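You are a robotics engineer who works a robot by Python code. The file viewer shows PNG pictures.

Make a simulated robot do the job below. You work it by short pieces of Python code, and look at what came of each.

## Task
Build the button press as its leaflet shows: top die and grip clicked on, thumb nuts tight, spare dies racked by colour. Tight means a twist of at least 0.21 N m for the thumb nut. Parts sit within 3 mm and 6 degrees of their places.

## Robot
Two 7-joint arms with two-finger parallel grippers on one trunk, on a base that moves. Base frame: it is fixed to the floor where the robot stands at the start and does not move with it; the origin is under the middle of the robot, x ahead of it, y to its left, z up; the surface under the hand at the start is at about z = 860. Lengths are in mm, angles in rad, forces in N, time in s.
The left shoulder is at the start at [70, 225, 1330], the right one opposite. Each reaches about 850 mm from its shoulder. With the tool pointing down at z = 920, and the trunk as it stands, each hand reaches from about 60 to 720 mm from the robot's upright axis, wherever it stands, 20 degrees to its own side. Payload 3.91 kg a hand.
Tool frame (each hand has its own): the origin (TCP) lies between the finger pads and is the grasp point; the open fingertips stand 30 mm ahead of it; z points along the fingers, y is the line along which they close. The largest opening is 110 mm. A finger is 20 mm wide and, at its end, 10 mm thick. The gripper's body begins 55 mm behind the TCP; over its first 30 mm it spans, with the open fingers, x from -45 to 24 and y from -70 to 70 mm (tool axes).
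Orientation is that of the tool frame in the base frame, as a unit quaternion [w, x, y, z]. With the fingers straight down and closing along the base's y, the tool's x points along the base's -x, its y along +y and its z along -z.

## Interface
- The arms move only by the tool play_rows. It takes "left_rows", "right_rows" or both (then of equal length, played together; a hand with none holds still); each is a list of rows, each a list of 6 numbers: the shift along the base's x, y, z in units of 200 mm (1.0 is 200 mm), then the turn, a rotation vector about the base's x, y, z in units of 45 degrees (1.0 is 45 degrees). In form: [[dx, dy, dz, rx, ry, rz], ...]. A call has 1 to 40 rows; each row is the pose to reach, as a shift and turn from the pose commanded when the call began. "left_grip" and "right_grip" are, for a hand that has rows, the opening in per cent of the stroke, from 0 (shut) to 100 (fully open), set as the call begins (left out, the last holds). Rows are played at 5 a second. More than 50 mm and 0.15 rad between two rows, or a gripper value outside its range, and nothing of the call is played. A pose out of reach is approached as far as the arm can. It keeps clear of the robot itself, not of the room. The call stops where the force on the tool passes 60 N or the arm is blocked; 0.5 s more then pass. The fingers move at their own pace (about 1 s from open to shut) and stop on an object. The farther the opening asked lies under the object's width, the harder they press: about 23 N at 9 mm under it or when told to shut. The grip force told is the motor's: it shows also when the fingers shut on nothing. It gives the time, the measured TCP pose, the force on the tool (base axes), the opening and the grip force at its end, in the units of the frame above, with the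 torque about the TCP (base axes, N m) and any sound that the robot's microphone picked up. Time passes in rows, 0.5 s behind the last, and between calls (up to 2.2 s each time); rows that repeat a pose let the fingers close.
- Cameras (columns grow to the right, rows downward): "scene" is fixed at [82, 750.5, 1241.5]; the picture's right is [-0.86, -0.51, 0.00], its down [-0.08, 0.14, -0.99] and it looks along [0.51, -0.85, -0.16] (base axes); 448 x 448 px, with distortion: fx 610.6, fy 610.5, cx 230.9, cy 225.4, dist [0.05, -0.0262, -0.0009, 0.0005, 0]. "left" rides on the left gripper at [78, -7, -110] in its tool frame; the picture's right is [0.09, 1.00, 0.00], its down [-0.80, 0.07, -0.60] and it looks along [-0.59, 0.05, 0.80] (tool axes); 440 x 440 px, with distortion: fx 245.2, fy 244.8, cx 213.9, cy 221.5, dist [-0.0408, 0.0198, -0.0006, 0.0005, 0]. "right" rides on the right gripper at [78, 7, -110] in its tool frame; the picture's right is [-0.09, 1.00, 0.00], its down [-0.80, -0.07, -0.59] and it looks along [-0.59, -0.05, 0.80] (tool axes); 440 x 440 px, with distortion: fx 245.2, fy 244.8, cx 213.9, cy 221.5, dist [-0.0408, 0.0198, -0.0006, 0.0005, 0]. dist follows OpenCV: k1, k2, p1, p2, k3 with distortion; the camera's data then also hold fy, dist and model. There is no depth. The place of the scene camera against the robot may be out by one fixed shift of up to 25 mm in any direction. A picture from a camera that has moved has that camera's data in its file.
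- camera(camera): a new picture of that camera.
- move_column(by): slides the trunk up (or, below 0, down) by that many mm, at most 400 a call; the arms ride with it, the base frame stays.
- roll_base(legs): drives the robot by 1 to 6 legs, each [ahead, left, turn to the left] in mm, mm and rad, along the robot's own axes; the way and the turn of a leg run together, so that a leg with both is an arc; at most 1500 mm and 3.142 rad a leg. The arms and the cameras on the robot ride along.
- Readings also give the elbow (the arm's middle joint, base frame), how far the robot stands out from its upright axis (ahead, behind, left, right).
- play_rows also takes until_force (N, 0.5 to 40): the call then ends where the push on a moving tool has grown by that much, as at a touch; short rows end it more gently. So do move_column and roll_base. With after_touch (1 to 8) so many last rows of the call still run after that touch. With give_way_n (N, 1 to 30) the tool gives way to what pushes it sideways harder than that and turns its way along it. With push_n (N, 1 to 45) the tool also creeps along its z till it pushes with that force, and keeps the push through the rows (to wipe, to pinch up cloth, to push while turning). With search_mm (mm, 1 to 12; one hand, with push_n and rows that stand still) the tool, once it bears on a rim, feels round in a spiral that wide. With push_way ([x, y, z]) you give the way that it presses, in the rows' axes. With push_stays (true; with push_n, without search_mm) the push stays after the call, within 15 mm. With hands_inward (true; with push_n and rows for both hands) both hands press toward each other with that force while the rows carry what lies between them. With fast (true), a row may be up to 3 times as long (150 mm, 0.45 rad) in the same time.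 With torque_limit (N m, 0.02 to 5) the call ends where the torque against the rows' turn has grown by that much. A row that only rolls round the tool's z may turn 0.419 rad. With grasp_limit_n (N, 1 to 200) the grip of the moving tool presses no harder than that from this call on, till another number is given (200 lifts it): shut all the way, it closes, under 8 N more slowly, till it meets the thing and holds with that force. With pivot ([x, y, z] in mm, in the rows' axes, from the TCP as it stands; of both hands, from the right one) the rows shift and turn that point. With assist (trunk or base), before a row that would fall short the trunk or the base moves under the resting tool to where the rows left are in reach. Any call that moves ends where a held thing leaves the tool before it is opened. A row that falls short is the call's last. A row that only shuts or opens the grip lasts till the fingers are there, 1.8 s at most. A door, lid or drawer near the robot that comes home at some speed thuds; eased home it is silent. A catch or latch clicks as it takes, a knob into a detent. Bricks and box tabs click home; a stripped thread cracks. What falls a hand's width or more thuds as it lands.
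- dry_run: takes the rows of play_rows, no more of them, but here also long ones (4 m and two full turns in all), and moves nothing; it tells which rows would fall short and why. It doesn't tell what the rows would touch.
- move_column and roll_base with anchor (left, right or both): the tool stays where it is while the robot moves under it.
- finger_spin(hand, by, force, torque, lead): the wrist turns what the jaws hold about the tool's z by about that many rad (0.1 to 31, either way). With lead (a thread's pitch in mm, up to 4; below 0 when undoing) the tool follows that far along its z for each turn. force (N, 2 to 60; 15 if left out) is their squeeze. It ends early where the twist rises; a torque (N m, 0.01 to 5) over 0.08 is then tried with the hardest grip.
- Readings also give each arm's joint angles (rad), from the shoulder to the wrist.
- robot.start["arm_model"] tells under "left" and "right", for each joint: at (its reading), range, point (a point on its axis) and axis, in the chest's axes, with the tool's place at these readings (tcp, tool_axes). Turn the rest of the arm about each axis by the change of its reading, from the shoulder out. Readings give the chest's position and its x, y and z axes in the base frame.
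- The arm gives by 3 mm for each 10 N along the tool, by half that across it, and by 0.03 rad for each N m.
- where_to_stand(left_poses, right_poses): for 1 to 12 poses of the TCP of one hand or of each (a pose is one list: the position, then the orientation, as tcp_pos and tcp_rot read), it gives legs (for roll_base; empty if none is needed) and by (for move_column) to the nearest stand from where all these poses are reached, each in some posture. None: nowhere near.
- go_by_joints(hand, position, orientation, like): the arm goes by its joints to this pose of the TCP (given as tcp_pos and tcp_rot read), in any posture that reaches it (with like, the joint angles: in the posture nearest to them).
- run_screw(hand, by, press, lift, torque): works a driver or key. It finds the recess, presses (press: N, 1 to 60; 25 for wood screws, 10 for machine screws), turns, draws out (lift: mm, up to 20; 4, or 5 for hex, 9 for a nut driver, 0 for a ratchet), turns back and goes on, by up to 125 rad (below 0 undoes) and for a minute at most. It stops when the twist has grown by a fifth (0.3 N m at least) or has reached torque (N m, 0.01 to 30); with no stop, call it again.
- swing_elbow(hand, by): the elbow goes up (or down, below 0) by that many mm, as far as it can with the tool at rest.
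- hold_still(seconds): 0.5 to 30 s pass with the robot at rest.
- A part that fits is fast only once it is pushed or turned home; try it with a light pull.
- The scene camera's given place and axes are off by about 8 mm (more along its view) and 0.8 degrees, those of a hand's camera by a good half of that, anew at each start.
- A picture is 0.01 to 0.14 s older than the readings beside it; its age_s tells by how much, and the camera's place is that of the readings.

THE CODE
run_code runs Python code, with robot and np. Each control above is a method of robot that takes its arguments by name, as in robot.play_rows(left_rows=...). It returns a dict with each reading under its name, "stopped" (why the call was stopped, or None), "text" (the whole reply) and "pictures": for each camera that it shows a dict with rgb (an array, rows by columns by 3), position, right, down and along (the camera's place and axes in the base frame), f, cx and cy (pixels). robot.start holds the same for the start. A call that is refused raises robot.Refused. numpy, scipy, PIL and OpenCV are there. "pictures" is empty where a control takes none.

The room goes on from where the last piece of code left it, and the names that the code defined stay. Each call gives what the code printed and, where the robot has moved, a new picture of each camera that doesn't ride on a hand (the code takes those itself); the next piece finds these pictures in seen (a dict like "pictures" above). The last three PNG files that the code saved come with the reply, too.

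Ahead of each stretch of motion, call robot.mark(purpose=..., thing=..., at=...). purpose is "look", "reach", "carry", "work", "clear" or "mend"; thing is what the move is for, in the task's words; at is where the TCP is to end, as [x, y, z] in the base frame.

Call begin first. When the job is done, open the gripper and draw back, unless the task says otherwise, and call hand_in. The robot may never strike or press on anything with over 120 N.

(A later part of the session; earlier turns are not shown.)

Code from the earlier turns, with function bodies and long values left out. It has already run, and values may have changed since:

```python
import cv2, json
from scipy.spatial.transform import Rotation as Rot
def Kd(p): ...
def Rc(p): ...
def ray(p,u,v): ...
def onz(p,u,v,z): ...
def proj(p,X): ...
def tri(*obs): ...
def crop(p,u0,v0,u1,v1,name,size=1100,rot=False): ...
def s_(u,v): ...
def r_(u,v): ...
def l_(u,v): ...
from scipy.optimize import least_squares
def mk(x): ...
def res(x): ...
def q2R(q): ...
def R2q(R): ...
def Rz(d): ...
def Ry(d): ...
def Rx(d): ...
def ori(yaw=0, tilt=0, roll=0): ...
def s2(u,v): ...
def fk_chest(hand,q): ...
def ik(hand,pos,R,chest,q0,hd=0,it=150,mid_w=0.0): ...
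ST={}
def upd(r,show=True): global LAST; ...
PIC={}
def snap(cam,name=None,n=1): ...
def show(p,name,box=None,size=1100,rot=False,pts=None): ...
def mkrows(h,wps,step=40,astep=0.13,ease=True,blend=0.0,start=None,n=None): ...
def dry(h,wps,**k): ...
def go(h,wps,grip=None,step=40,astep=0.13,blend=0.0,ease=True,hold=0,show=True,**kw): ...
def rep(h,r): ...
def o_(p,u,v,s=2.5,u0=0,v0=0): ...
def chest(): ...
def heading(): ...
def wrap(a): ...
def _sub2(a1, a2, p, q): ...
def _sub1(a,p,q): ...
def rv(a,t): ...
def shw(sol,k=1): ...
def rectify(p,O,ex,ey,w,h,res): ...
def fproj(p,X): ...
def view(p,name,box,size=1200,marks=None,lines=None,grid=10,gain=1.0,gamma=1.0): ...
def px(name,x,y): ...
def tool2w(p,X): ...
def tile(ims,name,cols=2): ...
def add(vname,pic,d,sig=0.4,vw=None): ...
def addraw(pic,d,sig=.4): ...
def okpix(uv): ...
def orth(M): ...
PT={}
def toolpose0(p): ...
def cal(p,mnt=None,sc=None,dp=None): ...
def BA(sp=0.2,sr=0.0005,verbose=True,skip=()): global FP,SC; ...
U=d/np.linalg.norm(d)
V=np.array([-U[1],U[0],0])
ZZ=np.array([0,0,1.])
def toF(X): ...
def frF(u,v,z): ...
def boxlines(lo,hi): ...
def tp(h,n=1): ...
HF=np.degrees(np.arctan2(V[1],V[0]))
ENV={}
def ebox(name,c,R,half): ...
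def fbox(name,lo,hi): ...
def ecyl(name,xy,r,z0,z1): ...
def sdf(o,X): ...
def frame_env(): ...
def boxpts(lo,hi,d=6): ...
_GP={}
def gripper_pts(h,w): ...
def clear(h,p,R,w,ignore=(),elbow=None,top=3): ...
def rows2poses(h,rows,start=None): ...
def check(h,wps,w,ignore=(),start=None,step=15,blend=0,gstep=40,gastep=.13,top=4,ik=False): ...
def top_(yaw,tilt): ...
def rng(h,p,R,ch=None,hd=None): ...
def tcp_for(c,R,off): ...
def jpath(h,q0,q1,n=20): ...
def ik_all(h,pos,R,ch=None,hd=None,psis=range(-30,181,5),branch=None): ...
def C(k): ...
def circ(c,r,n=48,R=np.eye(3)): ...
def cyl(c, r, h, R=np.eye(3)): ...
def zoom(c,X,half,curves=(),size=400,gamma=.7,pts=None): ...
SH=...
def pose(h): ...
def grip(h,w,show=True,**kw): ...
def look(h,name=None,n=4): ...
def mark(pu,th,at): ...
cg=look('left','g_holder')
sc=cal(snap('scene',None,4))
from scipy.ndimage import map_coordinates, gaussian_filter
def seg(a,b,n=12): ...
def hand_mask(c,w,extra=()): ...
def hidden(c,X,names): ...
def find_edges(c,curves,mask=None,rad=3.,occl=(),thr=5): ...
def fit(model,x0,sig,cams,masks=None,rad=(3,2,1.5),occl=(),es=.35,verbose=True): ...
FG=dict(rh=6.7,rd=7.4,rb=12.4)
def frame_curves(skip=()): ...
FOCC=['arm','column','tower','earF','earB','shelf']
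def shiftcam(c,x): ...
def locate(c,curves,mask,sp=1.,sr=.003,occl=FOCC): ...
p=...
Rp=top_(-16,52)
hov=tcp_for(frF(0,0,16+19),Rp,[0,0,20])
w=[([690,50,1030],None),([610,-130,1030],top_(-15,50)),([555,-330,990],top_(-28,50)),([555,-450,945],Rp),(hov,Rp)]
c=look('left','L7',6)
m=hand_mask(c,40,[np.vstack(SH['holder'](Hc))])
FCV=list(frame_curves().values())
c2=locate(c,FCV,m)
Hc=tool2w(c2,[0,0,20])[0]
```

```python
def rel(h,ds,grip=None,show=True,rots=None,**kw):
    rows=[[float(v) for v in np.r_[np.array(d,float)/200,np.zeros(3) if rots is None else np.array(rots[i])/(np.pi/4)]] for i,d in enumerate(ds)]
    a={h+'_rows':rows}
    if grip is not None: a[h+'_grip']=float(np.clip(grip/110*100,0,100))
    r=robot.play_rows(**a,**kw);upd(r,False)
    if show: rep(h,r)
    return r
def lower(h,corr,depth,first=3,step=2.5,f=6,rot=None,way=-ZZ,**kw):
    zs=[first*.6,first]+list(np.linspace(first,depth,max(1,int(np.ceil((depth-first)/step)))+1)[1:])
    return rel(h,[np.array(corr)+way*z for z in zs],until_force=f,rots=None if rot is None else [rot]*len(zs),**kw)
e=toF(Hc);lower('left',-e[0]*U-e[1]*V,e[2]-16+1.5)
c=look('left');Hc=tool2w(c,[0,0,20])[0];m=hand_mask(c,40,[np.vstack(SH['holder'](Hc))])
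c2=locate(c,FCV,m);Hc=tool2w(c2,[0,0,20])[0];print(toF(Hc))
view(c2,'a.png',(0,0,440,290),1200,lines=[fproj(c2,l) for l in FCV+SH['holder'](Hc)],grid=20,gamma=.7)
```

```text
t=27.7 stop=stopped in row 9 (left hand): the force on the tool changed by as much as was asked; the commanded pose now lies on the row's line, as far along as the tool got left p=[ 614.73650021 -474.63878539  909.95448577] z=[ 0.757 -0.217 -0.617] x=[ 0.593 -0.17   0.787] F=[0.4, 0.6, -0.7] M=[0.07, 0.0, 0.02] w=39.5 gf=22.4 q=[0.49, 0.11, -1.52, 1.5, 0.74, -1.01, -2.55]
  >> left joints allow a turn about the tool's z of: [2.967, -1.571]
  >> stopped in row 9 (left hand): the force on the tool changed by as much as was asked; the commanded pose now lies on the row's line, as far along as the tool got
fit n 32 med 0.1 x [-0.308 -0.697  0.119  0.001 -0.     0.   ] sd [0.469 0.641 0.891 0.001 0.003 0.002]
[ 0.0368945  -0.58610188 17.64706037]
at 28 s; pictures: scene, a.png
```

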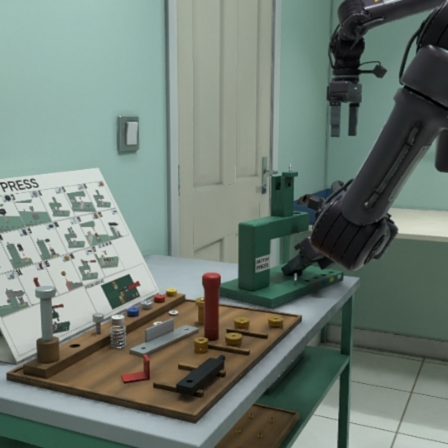

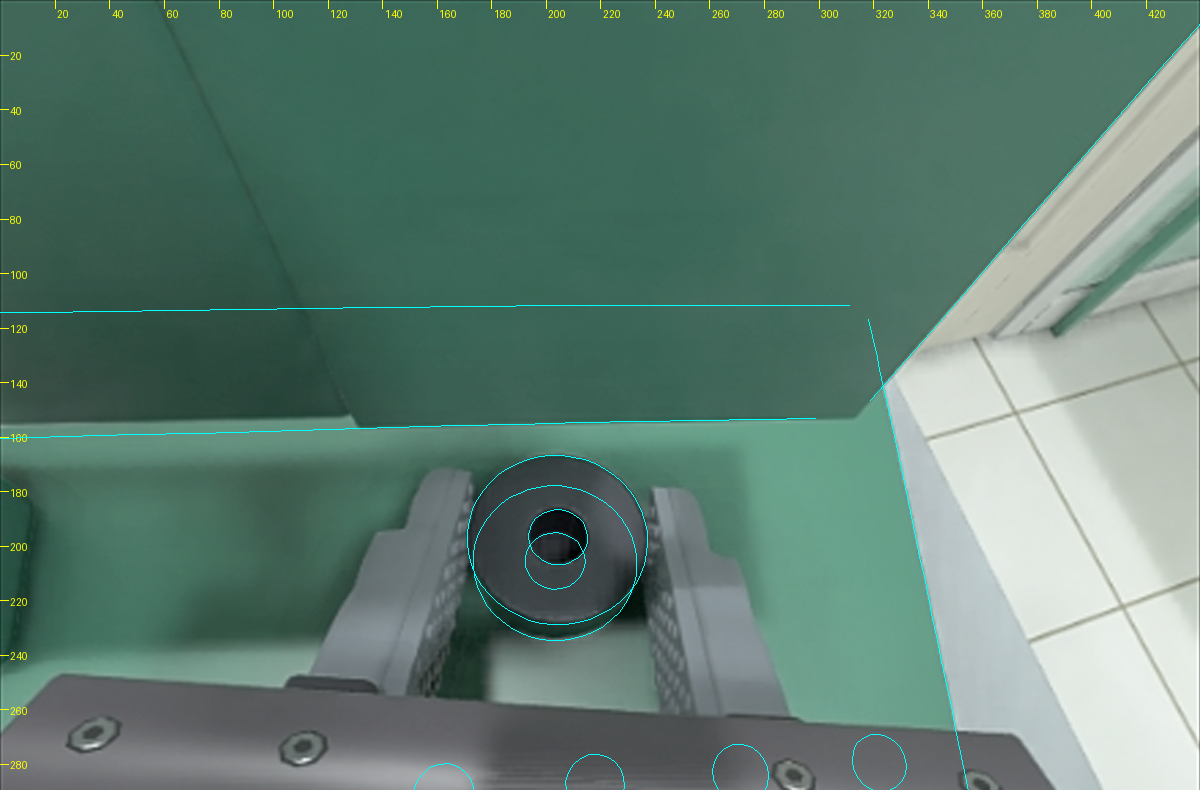

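```python
for n in ['grey','red','blue','yellow','white']: ecyl(n,PT[n],11,881,892.3)
for n,r_c in [('ring',16),('bush',17),('grip',15),('spring',12.5),('w1',9),('w2',9)]: ecyl(n,PT[n],r_c,865.5,PT[n][2])
ecyl('holder',frF(0,0,0),20,880,896)
def ev(h,p,R,w,ignore=(),psi=(30,60),ch=None,hd=None):
    s=ik_all(h,p,R,ch,hd,psis=psi,branch='A')
    return [clear(h,p,R,w,ignore,elbow=x[3],top=3) for x in s[:1]] or clear(h,p,R,w,ignore),rng(h,p,R,ch,hd)
for yaw in [-20,6,15,25]:
  for t in [46,52]:
    R=top_(yaw,t);g=tcp_for(PT['grey']+[0,0,4.7],R,[0,0,20]);print(yaw,t,*ev('left',g,R,32,['grey','rail']))
for t in [46,49,52]:
    R=top_(-12,t);g=tcp_for(frF(0,0,16+11+4.7+14),R,[0,0,20]);print(t,*ev('left',g,R,32,['holder']))
```

```text
-20 46 [[(5.1, 'finger', 'blue'), (6.4, 'finger', 'red'), (16.8, 'finger', 'tray')]] (-20, 120, 13, [0.37, 0.88, -0.73, 1.59, -0.42, -0.41, -2.08], 0.92)
-20 52 [[(1.9, 'wrist', 'grip'), (3.4, 'finger', 'blue'), (4.1, 'forearm', 'grip')]] (-20, 120, 12, [0.47, 0.98, -0.99, 1.61, -0.17, -0.31, -2.02], 0.91)
6 46 [[(8.4, 'finger', 'red'), (9.2, 'finger', 'blue'), (14.3, 'body', 'bush')]] (-20, 130, 14, [0.92, 0.92, -1.52, 1.65, -0.23, -0.81, -1.37], 0.86)
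6 52 [[(5.7, 'body', 'bush'), (8.4, 'finger', 'red'), (9.3, 'finger', 'blue')]] (-20, 130, 13, [0.3, 0.76, -0.83, 1.66, 0.12, -0.8, -2.09], 0.85)
15 46 [[(7.3, 'finger', 'red'), (8.7, 'finger', 'blue'), (14.6, 'body', 'bush')]] (-20, 130, 14, [0.96, 0.86, -1.55, 1.63, -0.33, -0.95, -1.17], 0.88)
15 52 [[(5.9, 'body', 'bush'), (6.3, 'finger', 'red'), (8.7, 'finger', 'blue')]] (-20, 130, 13, [0.38, 0.73, -0.96, 1.64, 0.27, -0.95, -2.05], 0.88)
25 46 [[(5.2, 'finger', 'red'), (7.4, 'finger', 'blue'), (13.0, 'body', 'bush')]] (-20, 140, 15, [1.0, 0.76, -1.55, 1.57, -0.54, -1.07, -0.87], 0.93)
25 52 [[(3.5, 'finger', 'red'), (4.8, 'body', 'bush'), (7.7, 'finger', 'blue')]] (-20, 140, 14, [0.48, 0.67, -1.1, 1.58, 0.43, -1.12, -2.0], 0.89)
46 [[(11.3, 'body', 'arm'), (13.2, 'finger', 'arm'), (16.3, 'cam', 'earF')]] (-20, 130, 14, [0.83, 0.15, -1.6, 1.6, -0.13, -1.3, -1.56], 0.56)
49 [[(14.9, 'body', 'arm'), (16.2, 'finger', 'arm'), (21.9, 'cam', 'shelf')]] (-20, 130, 14, [0.83, 0.16, -1.68, 1.6, 0.17, -1.29, -1.77], 0.56)
52 [[(18.4, 'body', 'arm'), (18.8, 'finger', 'arm'), (28.5, 'cam', 'tower')]] (-20, 130, 14, [0.82, 0.14, -1.75, 1.58, 0.44, -1.27, -1.96], 0.54)
at 28 s; pictures: none, as the robot has not moved
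```

```python
mark('clear','die holder',[560,-457,945]);grip('left',54,show=False)
Rg=top_(8,47);g=tcp_for(PT['grey']+[0,0,5],Rg,[0,0,20])
p,R=pose('left')
w1=[(p-R[:,2]*62,None)]
go('left',w1,step=35,show=False)
c=look('left','L8',6);m=hand_mask(c,54);c2=locate(c,FCV[:4]+FCV[5:],m)
view(c2,'a.png',(60,60,380,290),1000,lines=[fproj(c2,l) for l in FCV+SH['holder'](frF(0,0,16))],grid=20,gamma=.7)
w=[([555,-330,995],top_(-25,47)),([620,-150,1035],top_(0,47)),(g+[-18,-3,55],Rg),(g+[-4,0,16],Rg),(g,Rg)]
check('left',w,34,['grey'],blend=.8)
mark('reach','grey die',g)
go('left',w,grip=34,blend=.8,step=45);print('err',pose('left')[0]-g,ST['left_elbow'])
DIE=lambda c,R=np.eye(3):cyl(c,11,11,R)
c=look('left');view(c,'b.png',(110,100,330,270),900,lines=[fproj(c,l) for l in DIE(PT['grey'])])
```

```text
fit n 100 med 0.12 x [ 0.329  0.022 -2.068  0.001 -0.001  0.003] sd [0.185 0.15  0.249 0.001 0.002 0.002]
clear [(2.1, 'finger', 'rail', [744.0, -106.0, 911.0]), (7.3, 'finger', 'red', [744.0, -106.0, 911.0]), (8.2, 'finger', 'blue', [744.0, -106.0, 911.0]), (28.8, 'finger', 'st1', [564.0, -427.0, 961.0])]
t=32.8 stop=None left p=[ 746.76827592 -104.37596559  912.09505403] z=[ 0.727  0.101 -0.679] x=[0.673 0.094 0.734] F=[0.1, 0.7, 0.6] M=[-0.03, 0.0, -0.03] w=33.7 gf=0.0 q=[0.2, 0.63, -0.6, 1.66, 0.0, -0.89, -2.21]
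  >> left joints allow a turn about the tool's z of: [2.443, -2.094]
err [2.54687146 1.56348177 1.18523223] [293.8, 51.5, 1090.3]
at 33 s; pictures: scene, a.png, b.png
```

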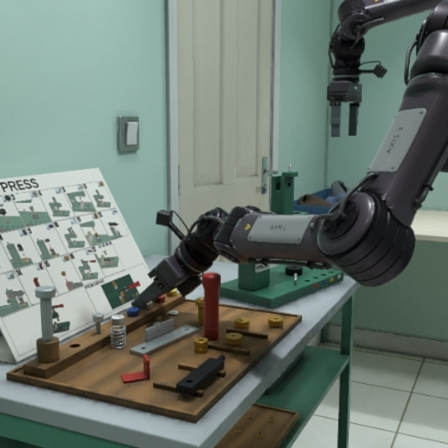

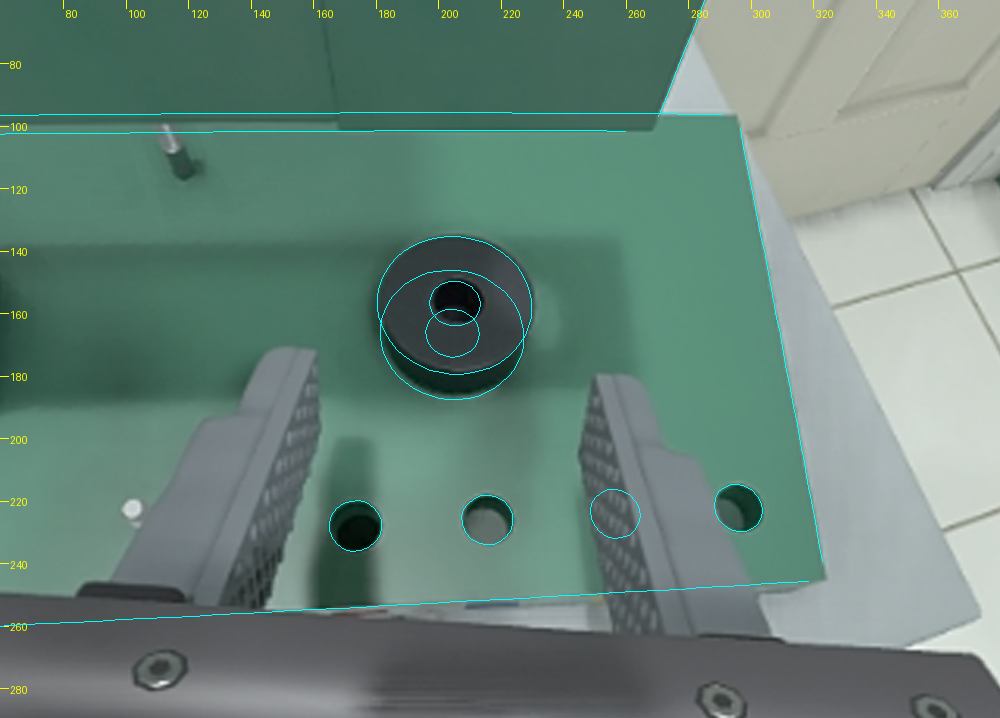

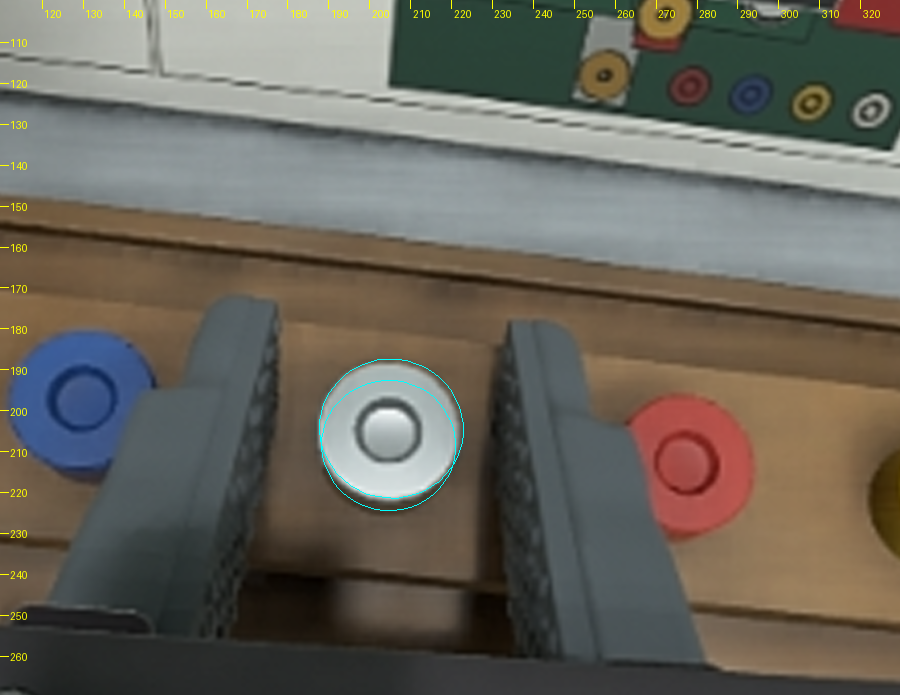

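```python
def close(h,d=(0,0,0),w=0,n=5,**kw):
    return rel(h,[d]*n,grip=w,**kw)
p,R=pose('left');e=g-p
close('left',e*.8,n=5)
cg=look('left');m=hand_mask(cg,22)
def fit_part(c,shape,X0,w,sig=(2,2,.3),mask=True,**k):
    m=None
    if mask:
        m=np.zeros((440,440),np.uint8);ln=[(0,245),(440,270)] if c['cam']=='left' else [(0,270),(440,245)];cv2.fillPoly(m,[np.array(ln+[(440,440),(0,440)],np.int32)],1)
    return fit(lambda x:shape(x),X0,sig,[c],[m],**k)
X=fit_part(cg,lambda x:[circ(x,11),circ(x,4.9)],PT['grey'],22)
off=cg['R'].T@(X-cg['tcp']);Rin=cg['R'].T@np.eye(3);print('in hand',off.round(2),X-PT['grey'])
ENV.pop('grey')
Rp=top_(-14,47);p,R=pose('left')
hov=tcp_for(frF(0,0,16+11+15),Rp,off)
w=[(p+[0,0,25],None),([700,-120,1025],None),([620,-200,1025],top_(-12,47)),([560,-335,990],top_(-26,47)),([560,-450,950],Rp),(hov,Rp)]
check('left',w,22,blend=.7)
mark('carry','grey die',hov-[0,0,15])
go('left',[(p+[0,0,22],None)],step=15,show=False)
go('left',w[1:],blend=1,step=45)
c=look('left','L9',6);Xc=tool2w(c,off)[0];m=hand_mask(c,22,[np.vstack(DIE(Xc))])
c2=locate(c,FCV+[circ(frF(0,0,16),19.7)],m);Xc=tool2w(c2,off)[0];print(toF(Xc))
view(c2,'a.png',(0,0,440,290),1400,lines=[fproj(c2,l) for l in FCV+DIE(Xc)+[circ(frF(0,0,16),19.7)]],grid=20,gamma=.7)
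```

```text
t=33.9 stop=None left p=[ 744.05928292 -105.63792009  912.05179887] z=[ 0.728  0.103 -0.678] x=[0.671 0.094 0.735] F=[-0.6, 0.9, 4.2] M=[0.05, -0.08, -0.01] w=20.7 gf=23.3 q=[0.2, 0.64, -0.61, 1.67, 0.02, -0.89, -2.21]
  >> left joints allow a turn about the tool's z of: [2.443, -2.094]
fit n 98 med 0.44 x [ 757.558 -103.79   892.129] sd [0.157 0.099 0.39 ]
in hand [-5.74  0.09 23.55] [-1.14856397  0.11408611 -0.14076074]
clear [(9.5, 'body', 'arm', [617.0, -476.0, 942.0]), (10.8, 'finger', 'arm', [617.0, -476.0, 942.0]), (14.5, 'finger', 'red', [744.0, -106.0, 924.0]), (14.6, 'finger', 'blue', [744.0, -106.0, 924.0])]
t=38.3 stop=None left p=[ 615.25478462 -478.35844851  941.77699199] z=[ 0.709 -0.178 -0.682] x=[ 0.663 -0.16   0.731] F=[-0.5, -1.1, -0.3] M=[0.0, 0.0, 0.05] w=20.7 gf=23.3 q=[0.55, 0.1, -1.48, 1.58, 0.67, -1.2, -2.5]
  >> left joints allow a turn about the tool's z of: [3.142, -1.222]
fit n 73 med 0.14 x [-0.861  0.45   0.161  0.004  0.001  0.001] sd [0.143 0.094 0.094 0.001 0.002 0.002]
[ 1.9715909  -2.51081343 41.34200694]
at 38 s; pictures: scene, a.png
```

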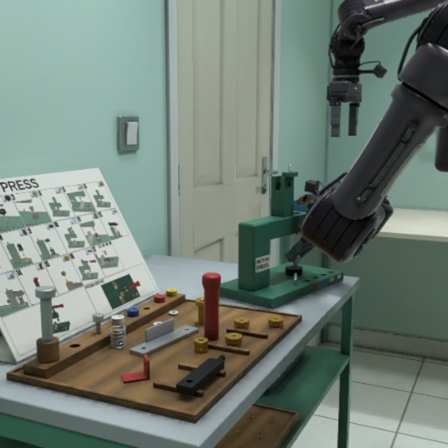

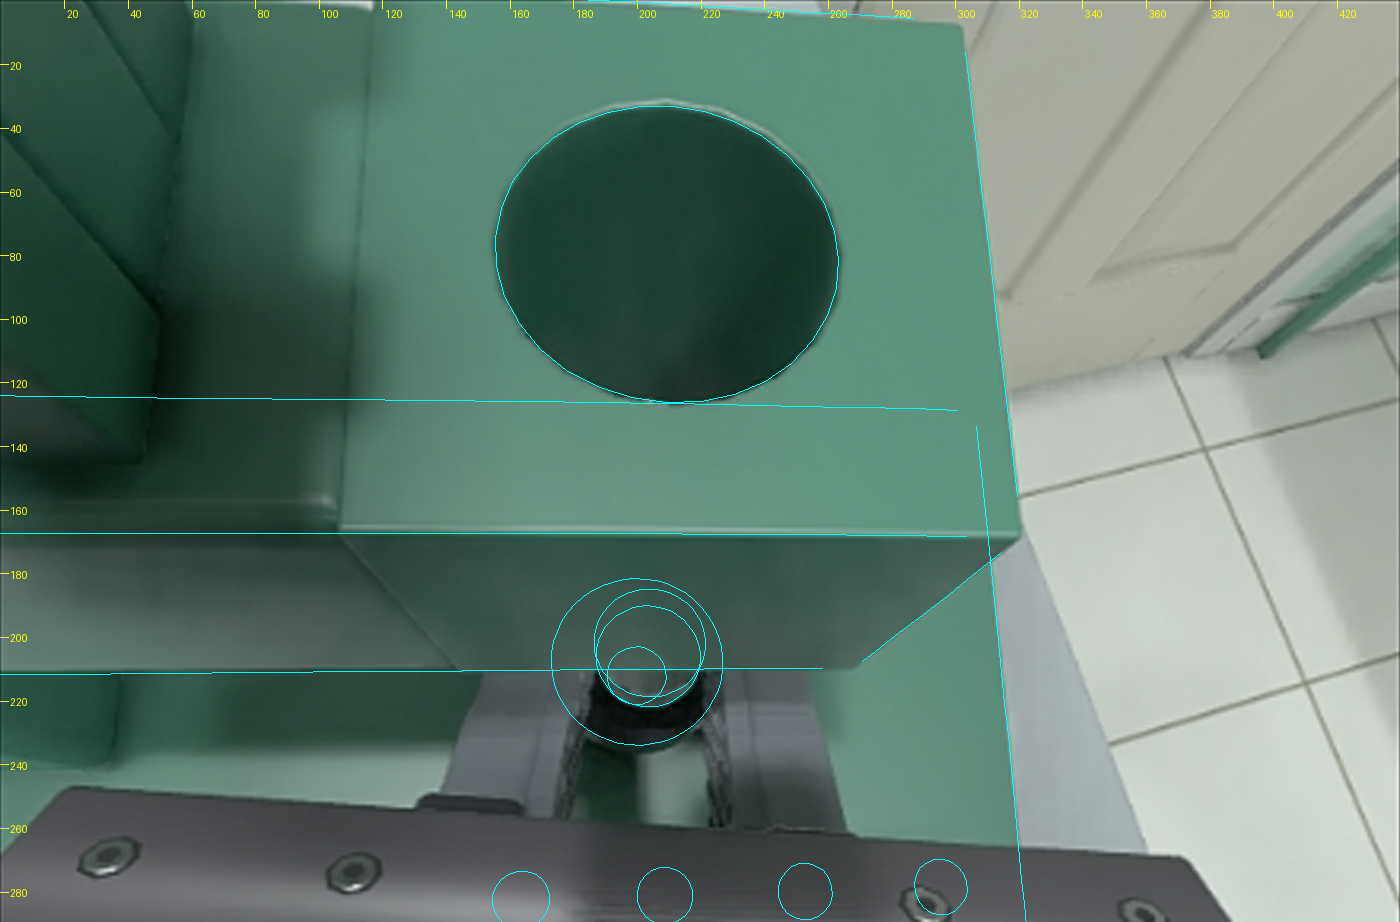

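```python
sc=cal(snap('scene',None,8))
tile([zoom(sc,Xc-[0,0,12],45,DIE(Xc)+SH['holder'](frF(0,0,16)),700,gamma=.5),zoom(sc,Xc-[0,0,12],45,[],700,gamma=.5)],'a.png')
tile([view(cg,None,(160,160,250,240),700,lines=[fproj(cg,l) for l in [circ(X,11),circ(X,4.9)]],gamma=.7),view(c,None,(160,160,250,240),700,gamma=.5)],'b.png')
```

```text
at 38 s; pictures: a.png, b.png
```

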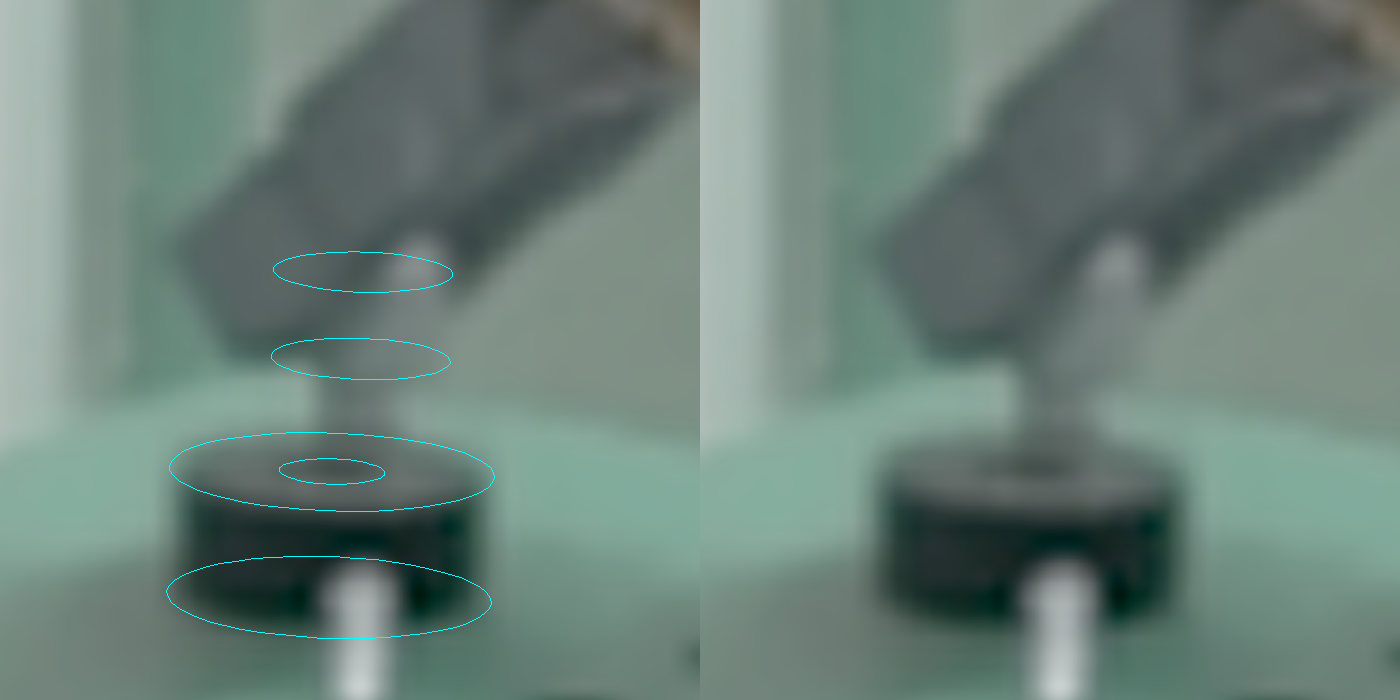

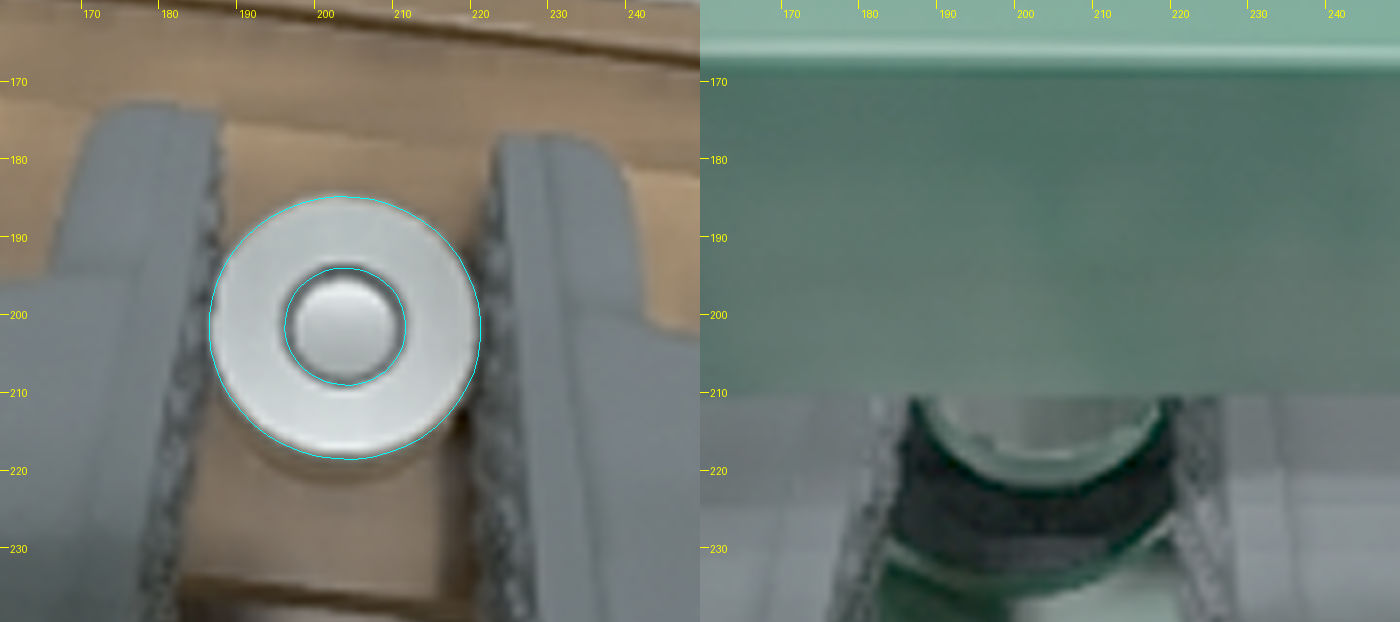

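```python
e=toF(Xc);lower('left',-e[0]*U-e[1]*V,e[2]-27+1.5,first=1.5,step=2.2,f=5)
c=look('left',None,6);Xc=tool2w(c,off)[0];m=hand_mask(c,22,[np.vstack(DIE(Xc))])
c2=locate(c,FCV+[circ(frF(0,0,16),19.7)],m);Xc=tool2w(c2,off)[0];print(toF(Xc))
sc=cal(snap('scene',None,8))
tile([view(c2,None,(140,140,270,260),700,lines=[fproj(c2,l) for l in DIE(Xc)+[circ(frF(0,0,16),19.7)]],gamma=.7),zoom(sc,Xc-[0,0,8],45,DIE(Xc),700,gamma=.5)],'a.png')
```

```text
t=40.4 stop=None left p=[ 617.88785836 -475.40426095  927.61385635] z=[ 0.711 -0.179 -0.68 ] x=[ 0.661 -0.159  0.733] F=[0.0, 0.4, 3.9] M=[0.05, -0.08, 0.0] w=20.7 gf=22.7 q=[0.53, 0.1, -1.47, 1.54, 0.64, -1.15, -2.48]
  >> left joints allow a turn about the tool's z of: [2.967, -1.222]
fit n 67 med 0.32 x [ 0.302 -0.033 -0.264  0.004 -0.     0.007] sd [0.134 0.114 0.099 0.001 0.002 0.002]
[-0.8531918   0.94747781 27.14424426]
at 40 s; pictures: scene, a.png
```

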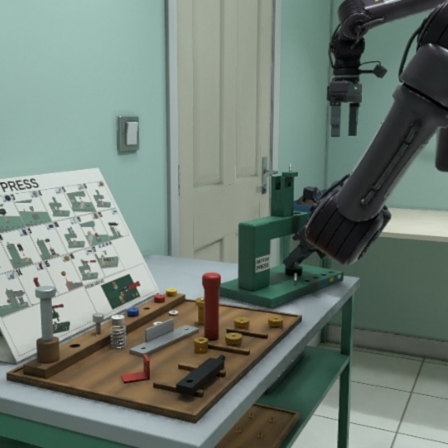

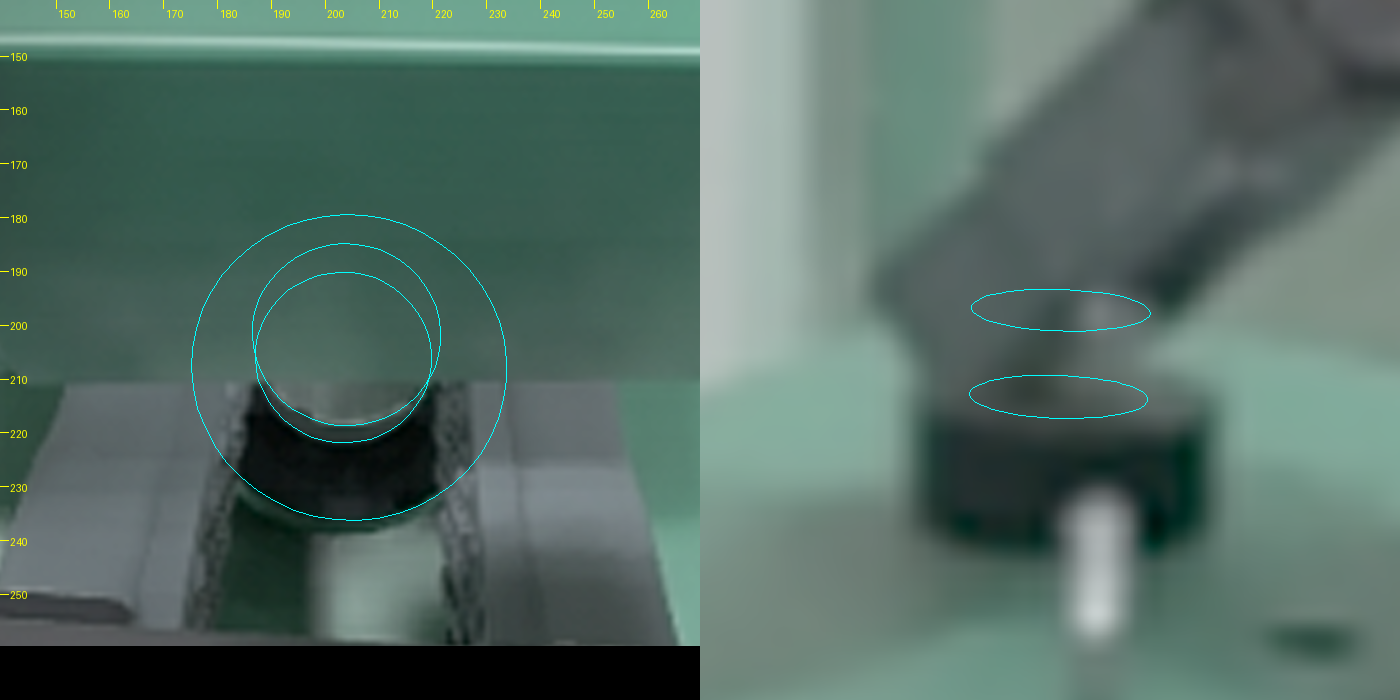

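```python
ecyl('grey',frF(0,0,0),11,896,907)
def fence_curves(c,R,L=70,W=15,ul=35,ut=4,uh=22,T=7,hs=54,rh=3.5,low=False):
    # local: x toward the upright, y along the length, origin on the top face
    f=lambda *a:np.array(c)+R@np.array(a,float)
    o=[seg(f(-W,-L+2,0),f(-W,L-2,0),20),seg(f(W,-L+2,0),f(W,-ul-3,0),6),seg(f(W,L-2,0),f(W,ul+3,0),6),seg(f(-W+2,L,0),f(W-2,L,0),6),seg(f(-W+2,-L,0),f(W-2,-L,0),6),
       circ(f(0,hs,0),rh,12,R),circ(f(0,-hs,0),rh,12,R),seg(f(W,-ul+1,uh),f(W,ul-1,uh),12),seg(f(W-ut,-ul+1,uh),f(W-ut,ul-1,uh),12),seg(f(W-ut,-ul+1,0),f(W-ut,ul-1,0),12),
       seg(f(W-ut,ul,2),f(W-ut,ul,uh-1),5),seg(f(W-ut,-ul,2),f(W-ut,-ul,uh-1),5),seg(f(W-ut+1,ul,uh),f(W-1,ul,uh),3),seg(f(W-ut+1,-ul,uh),f(W-1,-ul,uh),3)]
    return o
fd=PT['fh2']-PT['fh1'];FY=np.degrees(np.arctan2(fd[1],fd[0]))-90;FC=(PT['fh1']+PT['fh2'])/2
cams=[C(k) for k in['L0','L1','L2','S0']]
xf=fit(lambda x:fence_curves(x[:3],Rz(x[3]),*x[4:9]),[*FC,FY,70,15,35,4,21],[.5,.5,.5,.5,1,1,2,1.5,4],cams,rad=(2,1.5,1))
tile([zoom(c,FC+[0,0,8],85,fence_curves(xf[:3],Rz(xf[3]),*xf[4:9]),750) for c in cams],'a.png')
FC=xf[:3];RFe=Rz(xf[3]);UH=xf[8];UL=xf[6]
ebox('fence',FC-[0,0,3.7],RFe,[15,70,3.7]);ebox('fenceup',FC+RFe@[13,0,UH/2],RFe,[2.2,UL,UH/2])
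for h in ['left','right']:
  for roll,t in [(180,40),(180,45),(0,38)]:
    R=ori(90+xf[3],t,roll);g=tcp_for(FC+RFe@[13,-UL+13,UH-4],R,[0,0,20]);print(h,roll,t,*ev(h,g,R,20,['fenceup']))
    R=ori(HF,t,roll);g=tcp_for(frF(-62,-UL+13,7+UH-4+22),R,[0,0,20]);print('   place',*ev(h,g,R,20))
print()
for yaw in [-54,-30,-9,20,146,171,190,205,216]:
    R=top_(yaw,35);g=tcp_for(frF(-75,-54 if yaw<90 else 54,27),R,[0,0,20]);print(yaw,*ev('left',g,R,36),'| R',rng('right',g,R))
```

```text
fit n 446 med 0.17 x [648.66  -13.912 872.761  -4.273  70.056  14.989  34.147   3.867  21.684] sd [0.116 0.147 0.2   0.116 0.215 0.114 0.262 0.21  0.33 ]
left 180 40 [[(0.9, 'body', 'grip'), (3.6, 'finger', 'fence'), (9.5, 'body', 'bush')]] (30, 150, 4, [0.35, 0.45, -0.56, 1.5, -0.37, -1.85, -0.88], 0.16)
   place [[(7.4, 'cam', 'shelf'), (16.7, 'cam', 'earF'), (16.9, 'cam', 'tower')]] (-20, 140, 15, [0.8, 0.29, -1.42, 1.74, -0.7, -1.31, -1.14], 0.7)
left 180 45 [[(0.9, 'body', 'grip'), (2.2, 'body', 'bush'), (3.5, 'finger', 'fence')]] (40, 150, 4, [0.46, 0.53, -0.86, 1.47, 0.09, -1.87, -1.14], 0.14)
   place [[(22.7, 'cam', 'shelf'), (25.5, 'finger', 'st1'), (27.5, 'finger', 'arm')]] (-20, 140, 15, [0.94, 0.31, -1.63, 1.77, -0.55, -1.3, -1.07], 0.7)
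left 0 38 [[(0.9, 'body', 'grip'), (3.6, 'finger', 'fence'), (10.4, 'finger', 'tray')]] (30, 150, 5, [0.34, 0.46, -0.57, 1.52, -0.22, -1.83, 2.12], 0.18)
   place [[(9.9, 'body', 'arm'), (16.3, 'body', 'tower'), (22.5, 'finger', 'arm')]] (-20, 150, 15, [0.66, 0.3, -1.3, 1.76, -0.51, -1.35, 1.7], 0.66)
right 180 40 [(0.9, 'body', 'grip'), (3.6, 'finger', 'fence'), (9.5, 'body', 'bush')] None
   place [[(7.4, 'cam', 'shelf'), (16.7, 'cam', 'earF'), (16.9, 'cam', 'tower')]] (-20, 150, 16, [0.52, 0.56, -1.42, 1.94, 0.78, -1.43, -2.35], 0.57)
right 180 45 [(0.9, 'body', 'grip'), (2.2, 'body', 'bush'), (3.5, 'finger', 'fence')] None
   place [[(22.7, 'cam', 'shelf'), (25.5, 'finger', 'st1'), (27.5, 'finger', 'arm')]] (-20, 150, 15, [0.85, 0.58, -1.49, 1.94, -0.8, -1.43, -0.74], 0.57)
right 0 38 [(0.9, 'body', 'grip'), (3.6, 'finger', 'fence'), (10.4, 'finger', 'tray')] None
   place [[(9.9, 'body', 'arm'), (16.3, 'body', 'tower'), (22.5, 'finger', 'arm')]] (-20, 150, 14, [0.49, 0.6, -1.15, 1.98, -0.31, -1.44, 1.65], 0.54)

-54 [[(13.1, 'finger', 'base'), (13.6, 'body', 'arm'), (14.1, 'body', 'column')]] (-20, 130, 15, [0.67, 0.55, -1.23, 1.84, -0.75, -0.71, -1.93], 0.68) | R (30, 140, 3, [1.63, -0.28, -2.3, 1.5, -1.39, -0.15, 1.17], 0.08)
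-30 [[(13.1, 'finger', 'base'), (15.0, 'finger', 'st1'), (29.3, 'finger', 'column')]] (-20, 140, 15, [1.06, 0.45, -1.7, 1.86, -0.7, -0.92, -1.16], 0.65) | R (30, 150, 7, [0.44, 0.39, -1.15, 1.85, -0.36, -1.72, -1.17], 0.29)
-9 [[(13.1, 'finger', 'base'), (15.0, 'finger', 'st1'), (30.9, 'finger', 'column')]] (-20, 150, 16, [0.63, 0.35, -1.31, 1.81, -0.63, -1.35, -1.31], 0.66) | R (-20, 150, 11, [0.53, 0.47, -1.12, 1.9, -1.08, -1.46, -0.78], 0.39)
20 [[(13.1, 'finger', 'base'), (15.0, 'finger', 'st1'), (27.9, 'body', 'arm')]] (30, 130, 4, [0.55, 0.16, -1.29, 1.66, -0.31, -1.69, -1.24], 0.32) | R (-20, 130, 14, [0.98, 0.76, -1.65, 2.04, -0.59, -0.96, -1.23], 0.48)
146 [(13.1, 'finger', 'base'), (15.0, 'finger', 'st2'), (27.3, 'cam', 'earB')] None | R None
171 [(13.1, 'finger', 'base'), (15.0, 'finger', 'st2'), (30.8, 'finger', 'column')] None | R None
190 [(13.1, 'finger', 'base'), (15.0, 'finger', 'st2'), (29.6, 'finger', 'column')] None | R None
205 [(13.1, 'finger', 'base'), (15.0, 'finger', 'st2'), (23.3, 'body', 'arm')] None | R None
216 [(13.1, 'finger', 'base'), (13.6, 'body', 'arm'), (14.0, 'body', 'column')] None | R None
at 40 s; pictures: a.png
```

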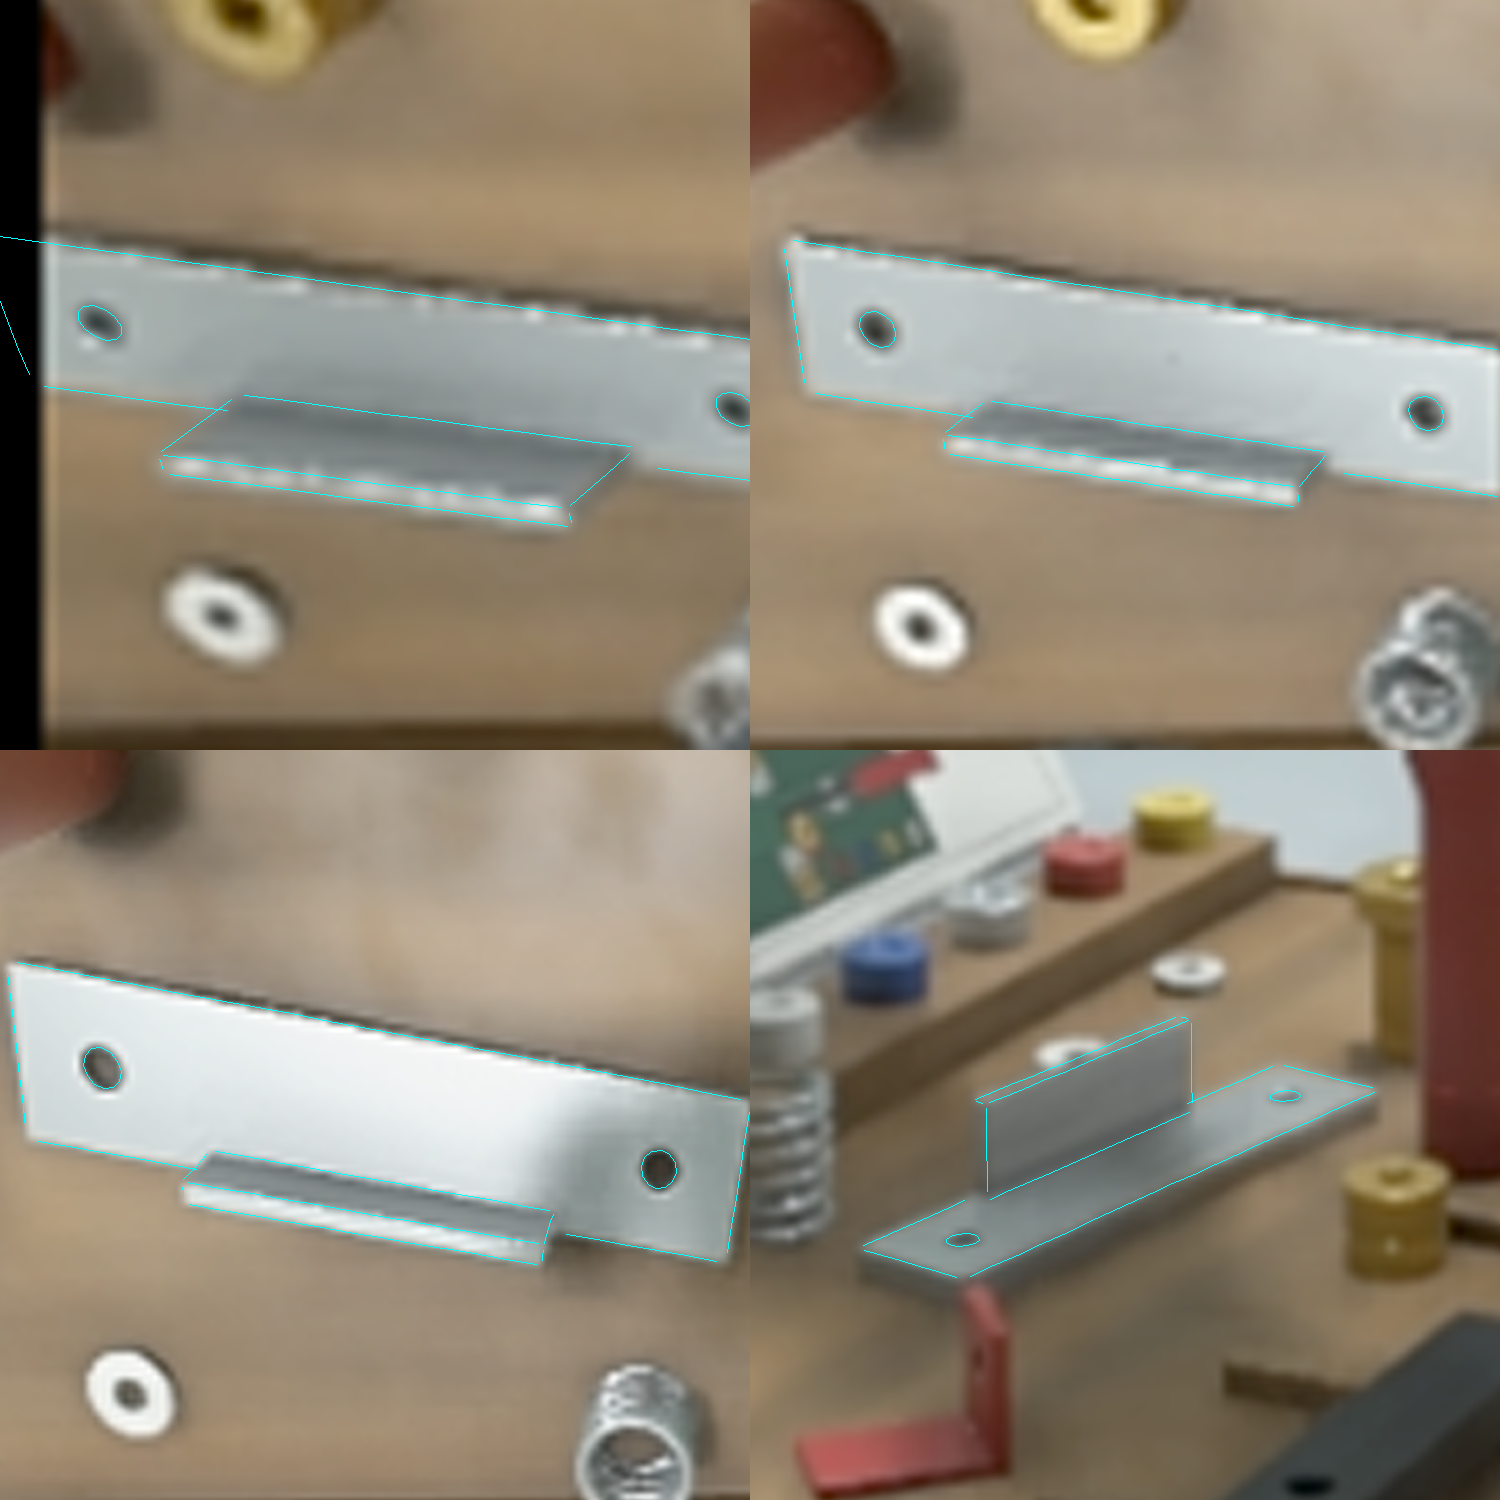

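```python
c=cal(PIC['L1'])
for u,v in [(50,620),(935,670),(1022,805),(1000,822)]:
    o,r=ray(c,u/2.5-.5,v/2.5-.5);o=c['R'].T@(o-c['tcp']);r=c['R'].T@r
    print([(o+r*(x-o[0])/r[0]).round(1) for x in(22,24)])
import itertools
def best(h,p,R,ch,hd):
    s=ik_all(h,p,R,ch,hd,range(0,151,15),'A'); return (round(max(x[2] for x in s),2),len(s)) if s else (0,0)
yaws=[146,171,190,205,216]
for h,stands in [('left',[(175,-450,1330,0),(185,-520,1330,0),(190,-600,1330,0),(190,-600,1230,0),(190,-520,1230,0),(195,-680,1280,0),(190,-600,1430,0)]),('right',[(160,-343,1230,0),(170,-343,1280,0),(175,-400,1280,0),(160,-250,1280,0)])]:
  for st in stands:
    for t,roll in [(35,180),(26,0)]:
      print(h,st,t,roll,[best(h,tcp_for(frF(-75,54,27),ori(y,t,roll),[0,0,20]),ori(y,t,roll),st[:3],st[3]) for y in ([126]+yaws[:3] if h=='right' else yaws)])
```

```text
[array([ 22. , -54.8, -54.7]), array([ 24. , -52.9, -56.6])]
[array([ 22. ,  55.5, -53.8]), array([ 24. ,  53.4, -55.8])]
[array([ 22. ,  54.5, -73. ]), array([ 24. ,  52.4, -74.3])]
[array([ 22. ,  50.7, -75.1]), array([ 24. ,  48.8, -76.3])]
left (175, -450, 1330, 0) 35 180 [(0, 0), (0, 0), (0, 0), (0, 0), (0, 0)]
left (175, -450, 1330, 0) 26 0 [(0, 0), (0, 0), (0, 0), (0, 0), (0.06, 1)]
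left (185, -520, 1330, 0) 35 180 [(0, 0), (0, 0), (0, 0), (0, 0), (0, 0)]
left (185, -520, 1330, 0) 26 0 [(0, 0), (0, 0), (0, 0), (0.14, 1), (0.34, 3)]
left (190, -600, 1330, 0) 35 180 [(0, 0), (0, 0), (0, 0), (0, 0), (0, 0)]
left (190, -600, 1330, 0) 26 0 [(0, 0), (0, 0), (0.01, 1), (0.14, 2), (0.27, 2)]
left (190, -600, 1230, 0) 35 180 [(0, 0), (0, 0), (0, 0), (0, 0), (0.13, 1)]
left (190, -600, 1230, 0) 26 0 [(0, 0), (0, 0), (0.12, 1), (0.07, 2), (0.23, 1)]
left (190, -520, 1230, 0) 35 180 [(0, 0), (0, 0), (0, 0), (0, 0), (0.03, 1)]
left (190, -520, 1230, 0) 26 0 [(0, 0), (0, 0), (0.15, 1), (0.11, 2), (0.35, 3)]
left (195, -680, 1280, 0) 35 180 [(0, 0), (0, 0), (0, 0), (0, 0), (0, 0)]
left (195, -680, 1280, 0) 26 0 [(0.02, 1), (0, 0), (0.06, 1), (0.12, 1), (0.11, 2)]
left (190, -600, 1430, 0) 35 180 [(0, 0), (0, 0), (0, 0), (0, 0), (0, 0)]
left (190, -600, 1430, 0) 26 0 [(0, 0), (0, 0), (0, 0), (0, 0), (0, 0)]
right (160, -343, 1230, 0) 35 180 [(0.23, 1), (0, 0), (0, 0), (0, 0)]
right (160, -343, 1230, 0) 26 0 [(0.33, 2), (0.13, 1), (0, 0), (0, 0)]
right (170, -343, 1280, 0) 35 180 [(0.25, 1), (0, 0), (0, 0), (0, 0)]
right (170, -343, 1280, 0) 26 0 [(0.31, 3), (0.13, 2), (0, 0), (0, 0)]
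right (175, -400, 1280, 0) 35 180 [(0.29, 2), (0, 0), (0, 0), (0, 0)]
right (175, -400, 1280, 0) 26 0 [(0.36, 3), (0.09, 2), (0, 0), (0, 0)]
right (160, -250, 1280, 0) 35 180 [(0.02, 1), (0, 0), (0, 0), (0, 0)]
right (160, -250, 1280, 0) 26 0 [(0.33, 2), (0.15, 1), (0, 0), (0, 0)]
at 40 s; pictures: none, as the robot has not moved
```

```python
def gripper_pts(h,w):
    key=(h,round(w))
    if key not in _GP:
        sy=-7 if h=='left' else 7; a=w/2; G={}
        G['finger']=np.vstack([boxpts((-10,a,8),(10,a+10,30),4),boxpts((-10,-a-10,8),(10,-a,30),4),boxpts((-11,a,-55),(11,a+15,8)),boxpts((-11,-a-15,-55),(11,-a,8))])
        G['body']=np.vstack([boxpts((-25,-53.5,-75),(24.5,53.5,-54)),boxpts((-25,-50,-105),(25,50,-75)),boxpts((-45,-20,-92),(-24,20,-55))])
        th=np.linspace(0,2*np.pi,24,endpoint=False)
        G['wrist']=np.array([[r*np.cos(t),r*np.sin(t),z] for z,r in [(-110,33),(-122,33),(-135,33),(-150,36),(-165,42),(-190,48),(-215,42)] for t in th])
        G['cam']=np.vstack([boxpts((-13,-13,-13),(13,13,13))@Ry(-36).T+[85,sy,-124],boxpts((30,sy-4,-129),(75,sy+4,-121))])
        _GP[key]=G
    return _GP[key]
_GP.clear()
Rg=top_(90+xf[3],43);g=tcp_for(FC+RFe@[13+12,-UL+13,UH-4],Rg,[0,0,20])
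p,R=pose('left')
w0=[(p-R[:,2]*65,None)]
w=w0+[([560,-330,1010],top_(0,43)),([640,-130,1060],top_(60,43)),(g+[6,-5,95],Rg),(g+[0,0,30],Rg)]
check('left',w,40,['grey','holder'],blend=.8,top=6);dry('left',w+[(g,Rg)],blend=.8,step=45)
print(ev('left',g,Rg,40,[],psi=(30,45)),ev('left',g,Rg,40,['fenceup'],psi=(45,)))
for p_,R_ in w[1:]: print(rng('left',p_,R_))
```

```text
clear [(9.3, 'body', 'grip', [671.0, -50.0, 935.0]), (13.2, 'finger', 'fenceup', [671.0, -50.0, 935.0]), (18.5, 'body', 'arm', [609.0, -473.0, 936.0]), (19.4, 'finger', 'arm', [582.0, -274.0, 1024.0]), (19.4, 'finger', 'column', [582.0, -274.0, 1024.0]), (21.3, 'cam', 'shelf', [609.0, -473.0, 936.0])]
20 left hand would fall short: row 13, 14, 15, 16, 17 (row 13: joint 6 at its end (1 is at the shoulder); short by 17.0 mm and 0.087 rad; another posture of the arm reaches the last pose; with assist the robot looks for a place from which the rows are in reach)
([[(3.6, 'finger', 'fence'), (5.1, 'body', 'bush'), (5.8, 'finger', 'fenceup')]], (40, 150, 4, [0.49, 0.52, -0.9, 1.43, 0.29, -1.85, -1.32], 0.16)) ([[(3.6, 'finger', 'fence'), (5.1, 'body', 'bush'), (7.4, 'body', 'grip')]], (40, 150, 4, [0.49, 0.52, -0.9, 1.43, 0.29, -1.85, -1.32], 0.16))
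(70, 150, 4, [1.01, 0.45, -1.93, 2.12, 1.12, -1.67, -2.36], 0.34)
(150, 150, 1, [2.05, 0.14, -2.4, 1.88, -1.4, -0.1, 1.07], 0.07)
None
(40, 150, 3, [0.51, 0.55, -0.87, 1.51, 0.26, -1.92, -1.33], 0.09)
at 40 s; pictures: scene
```

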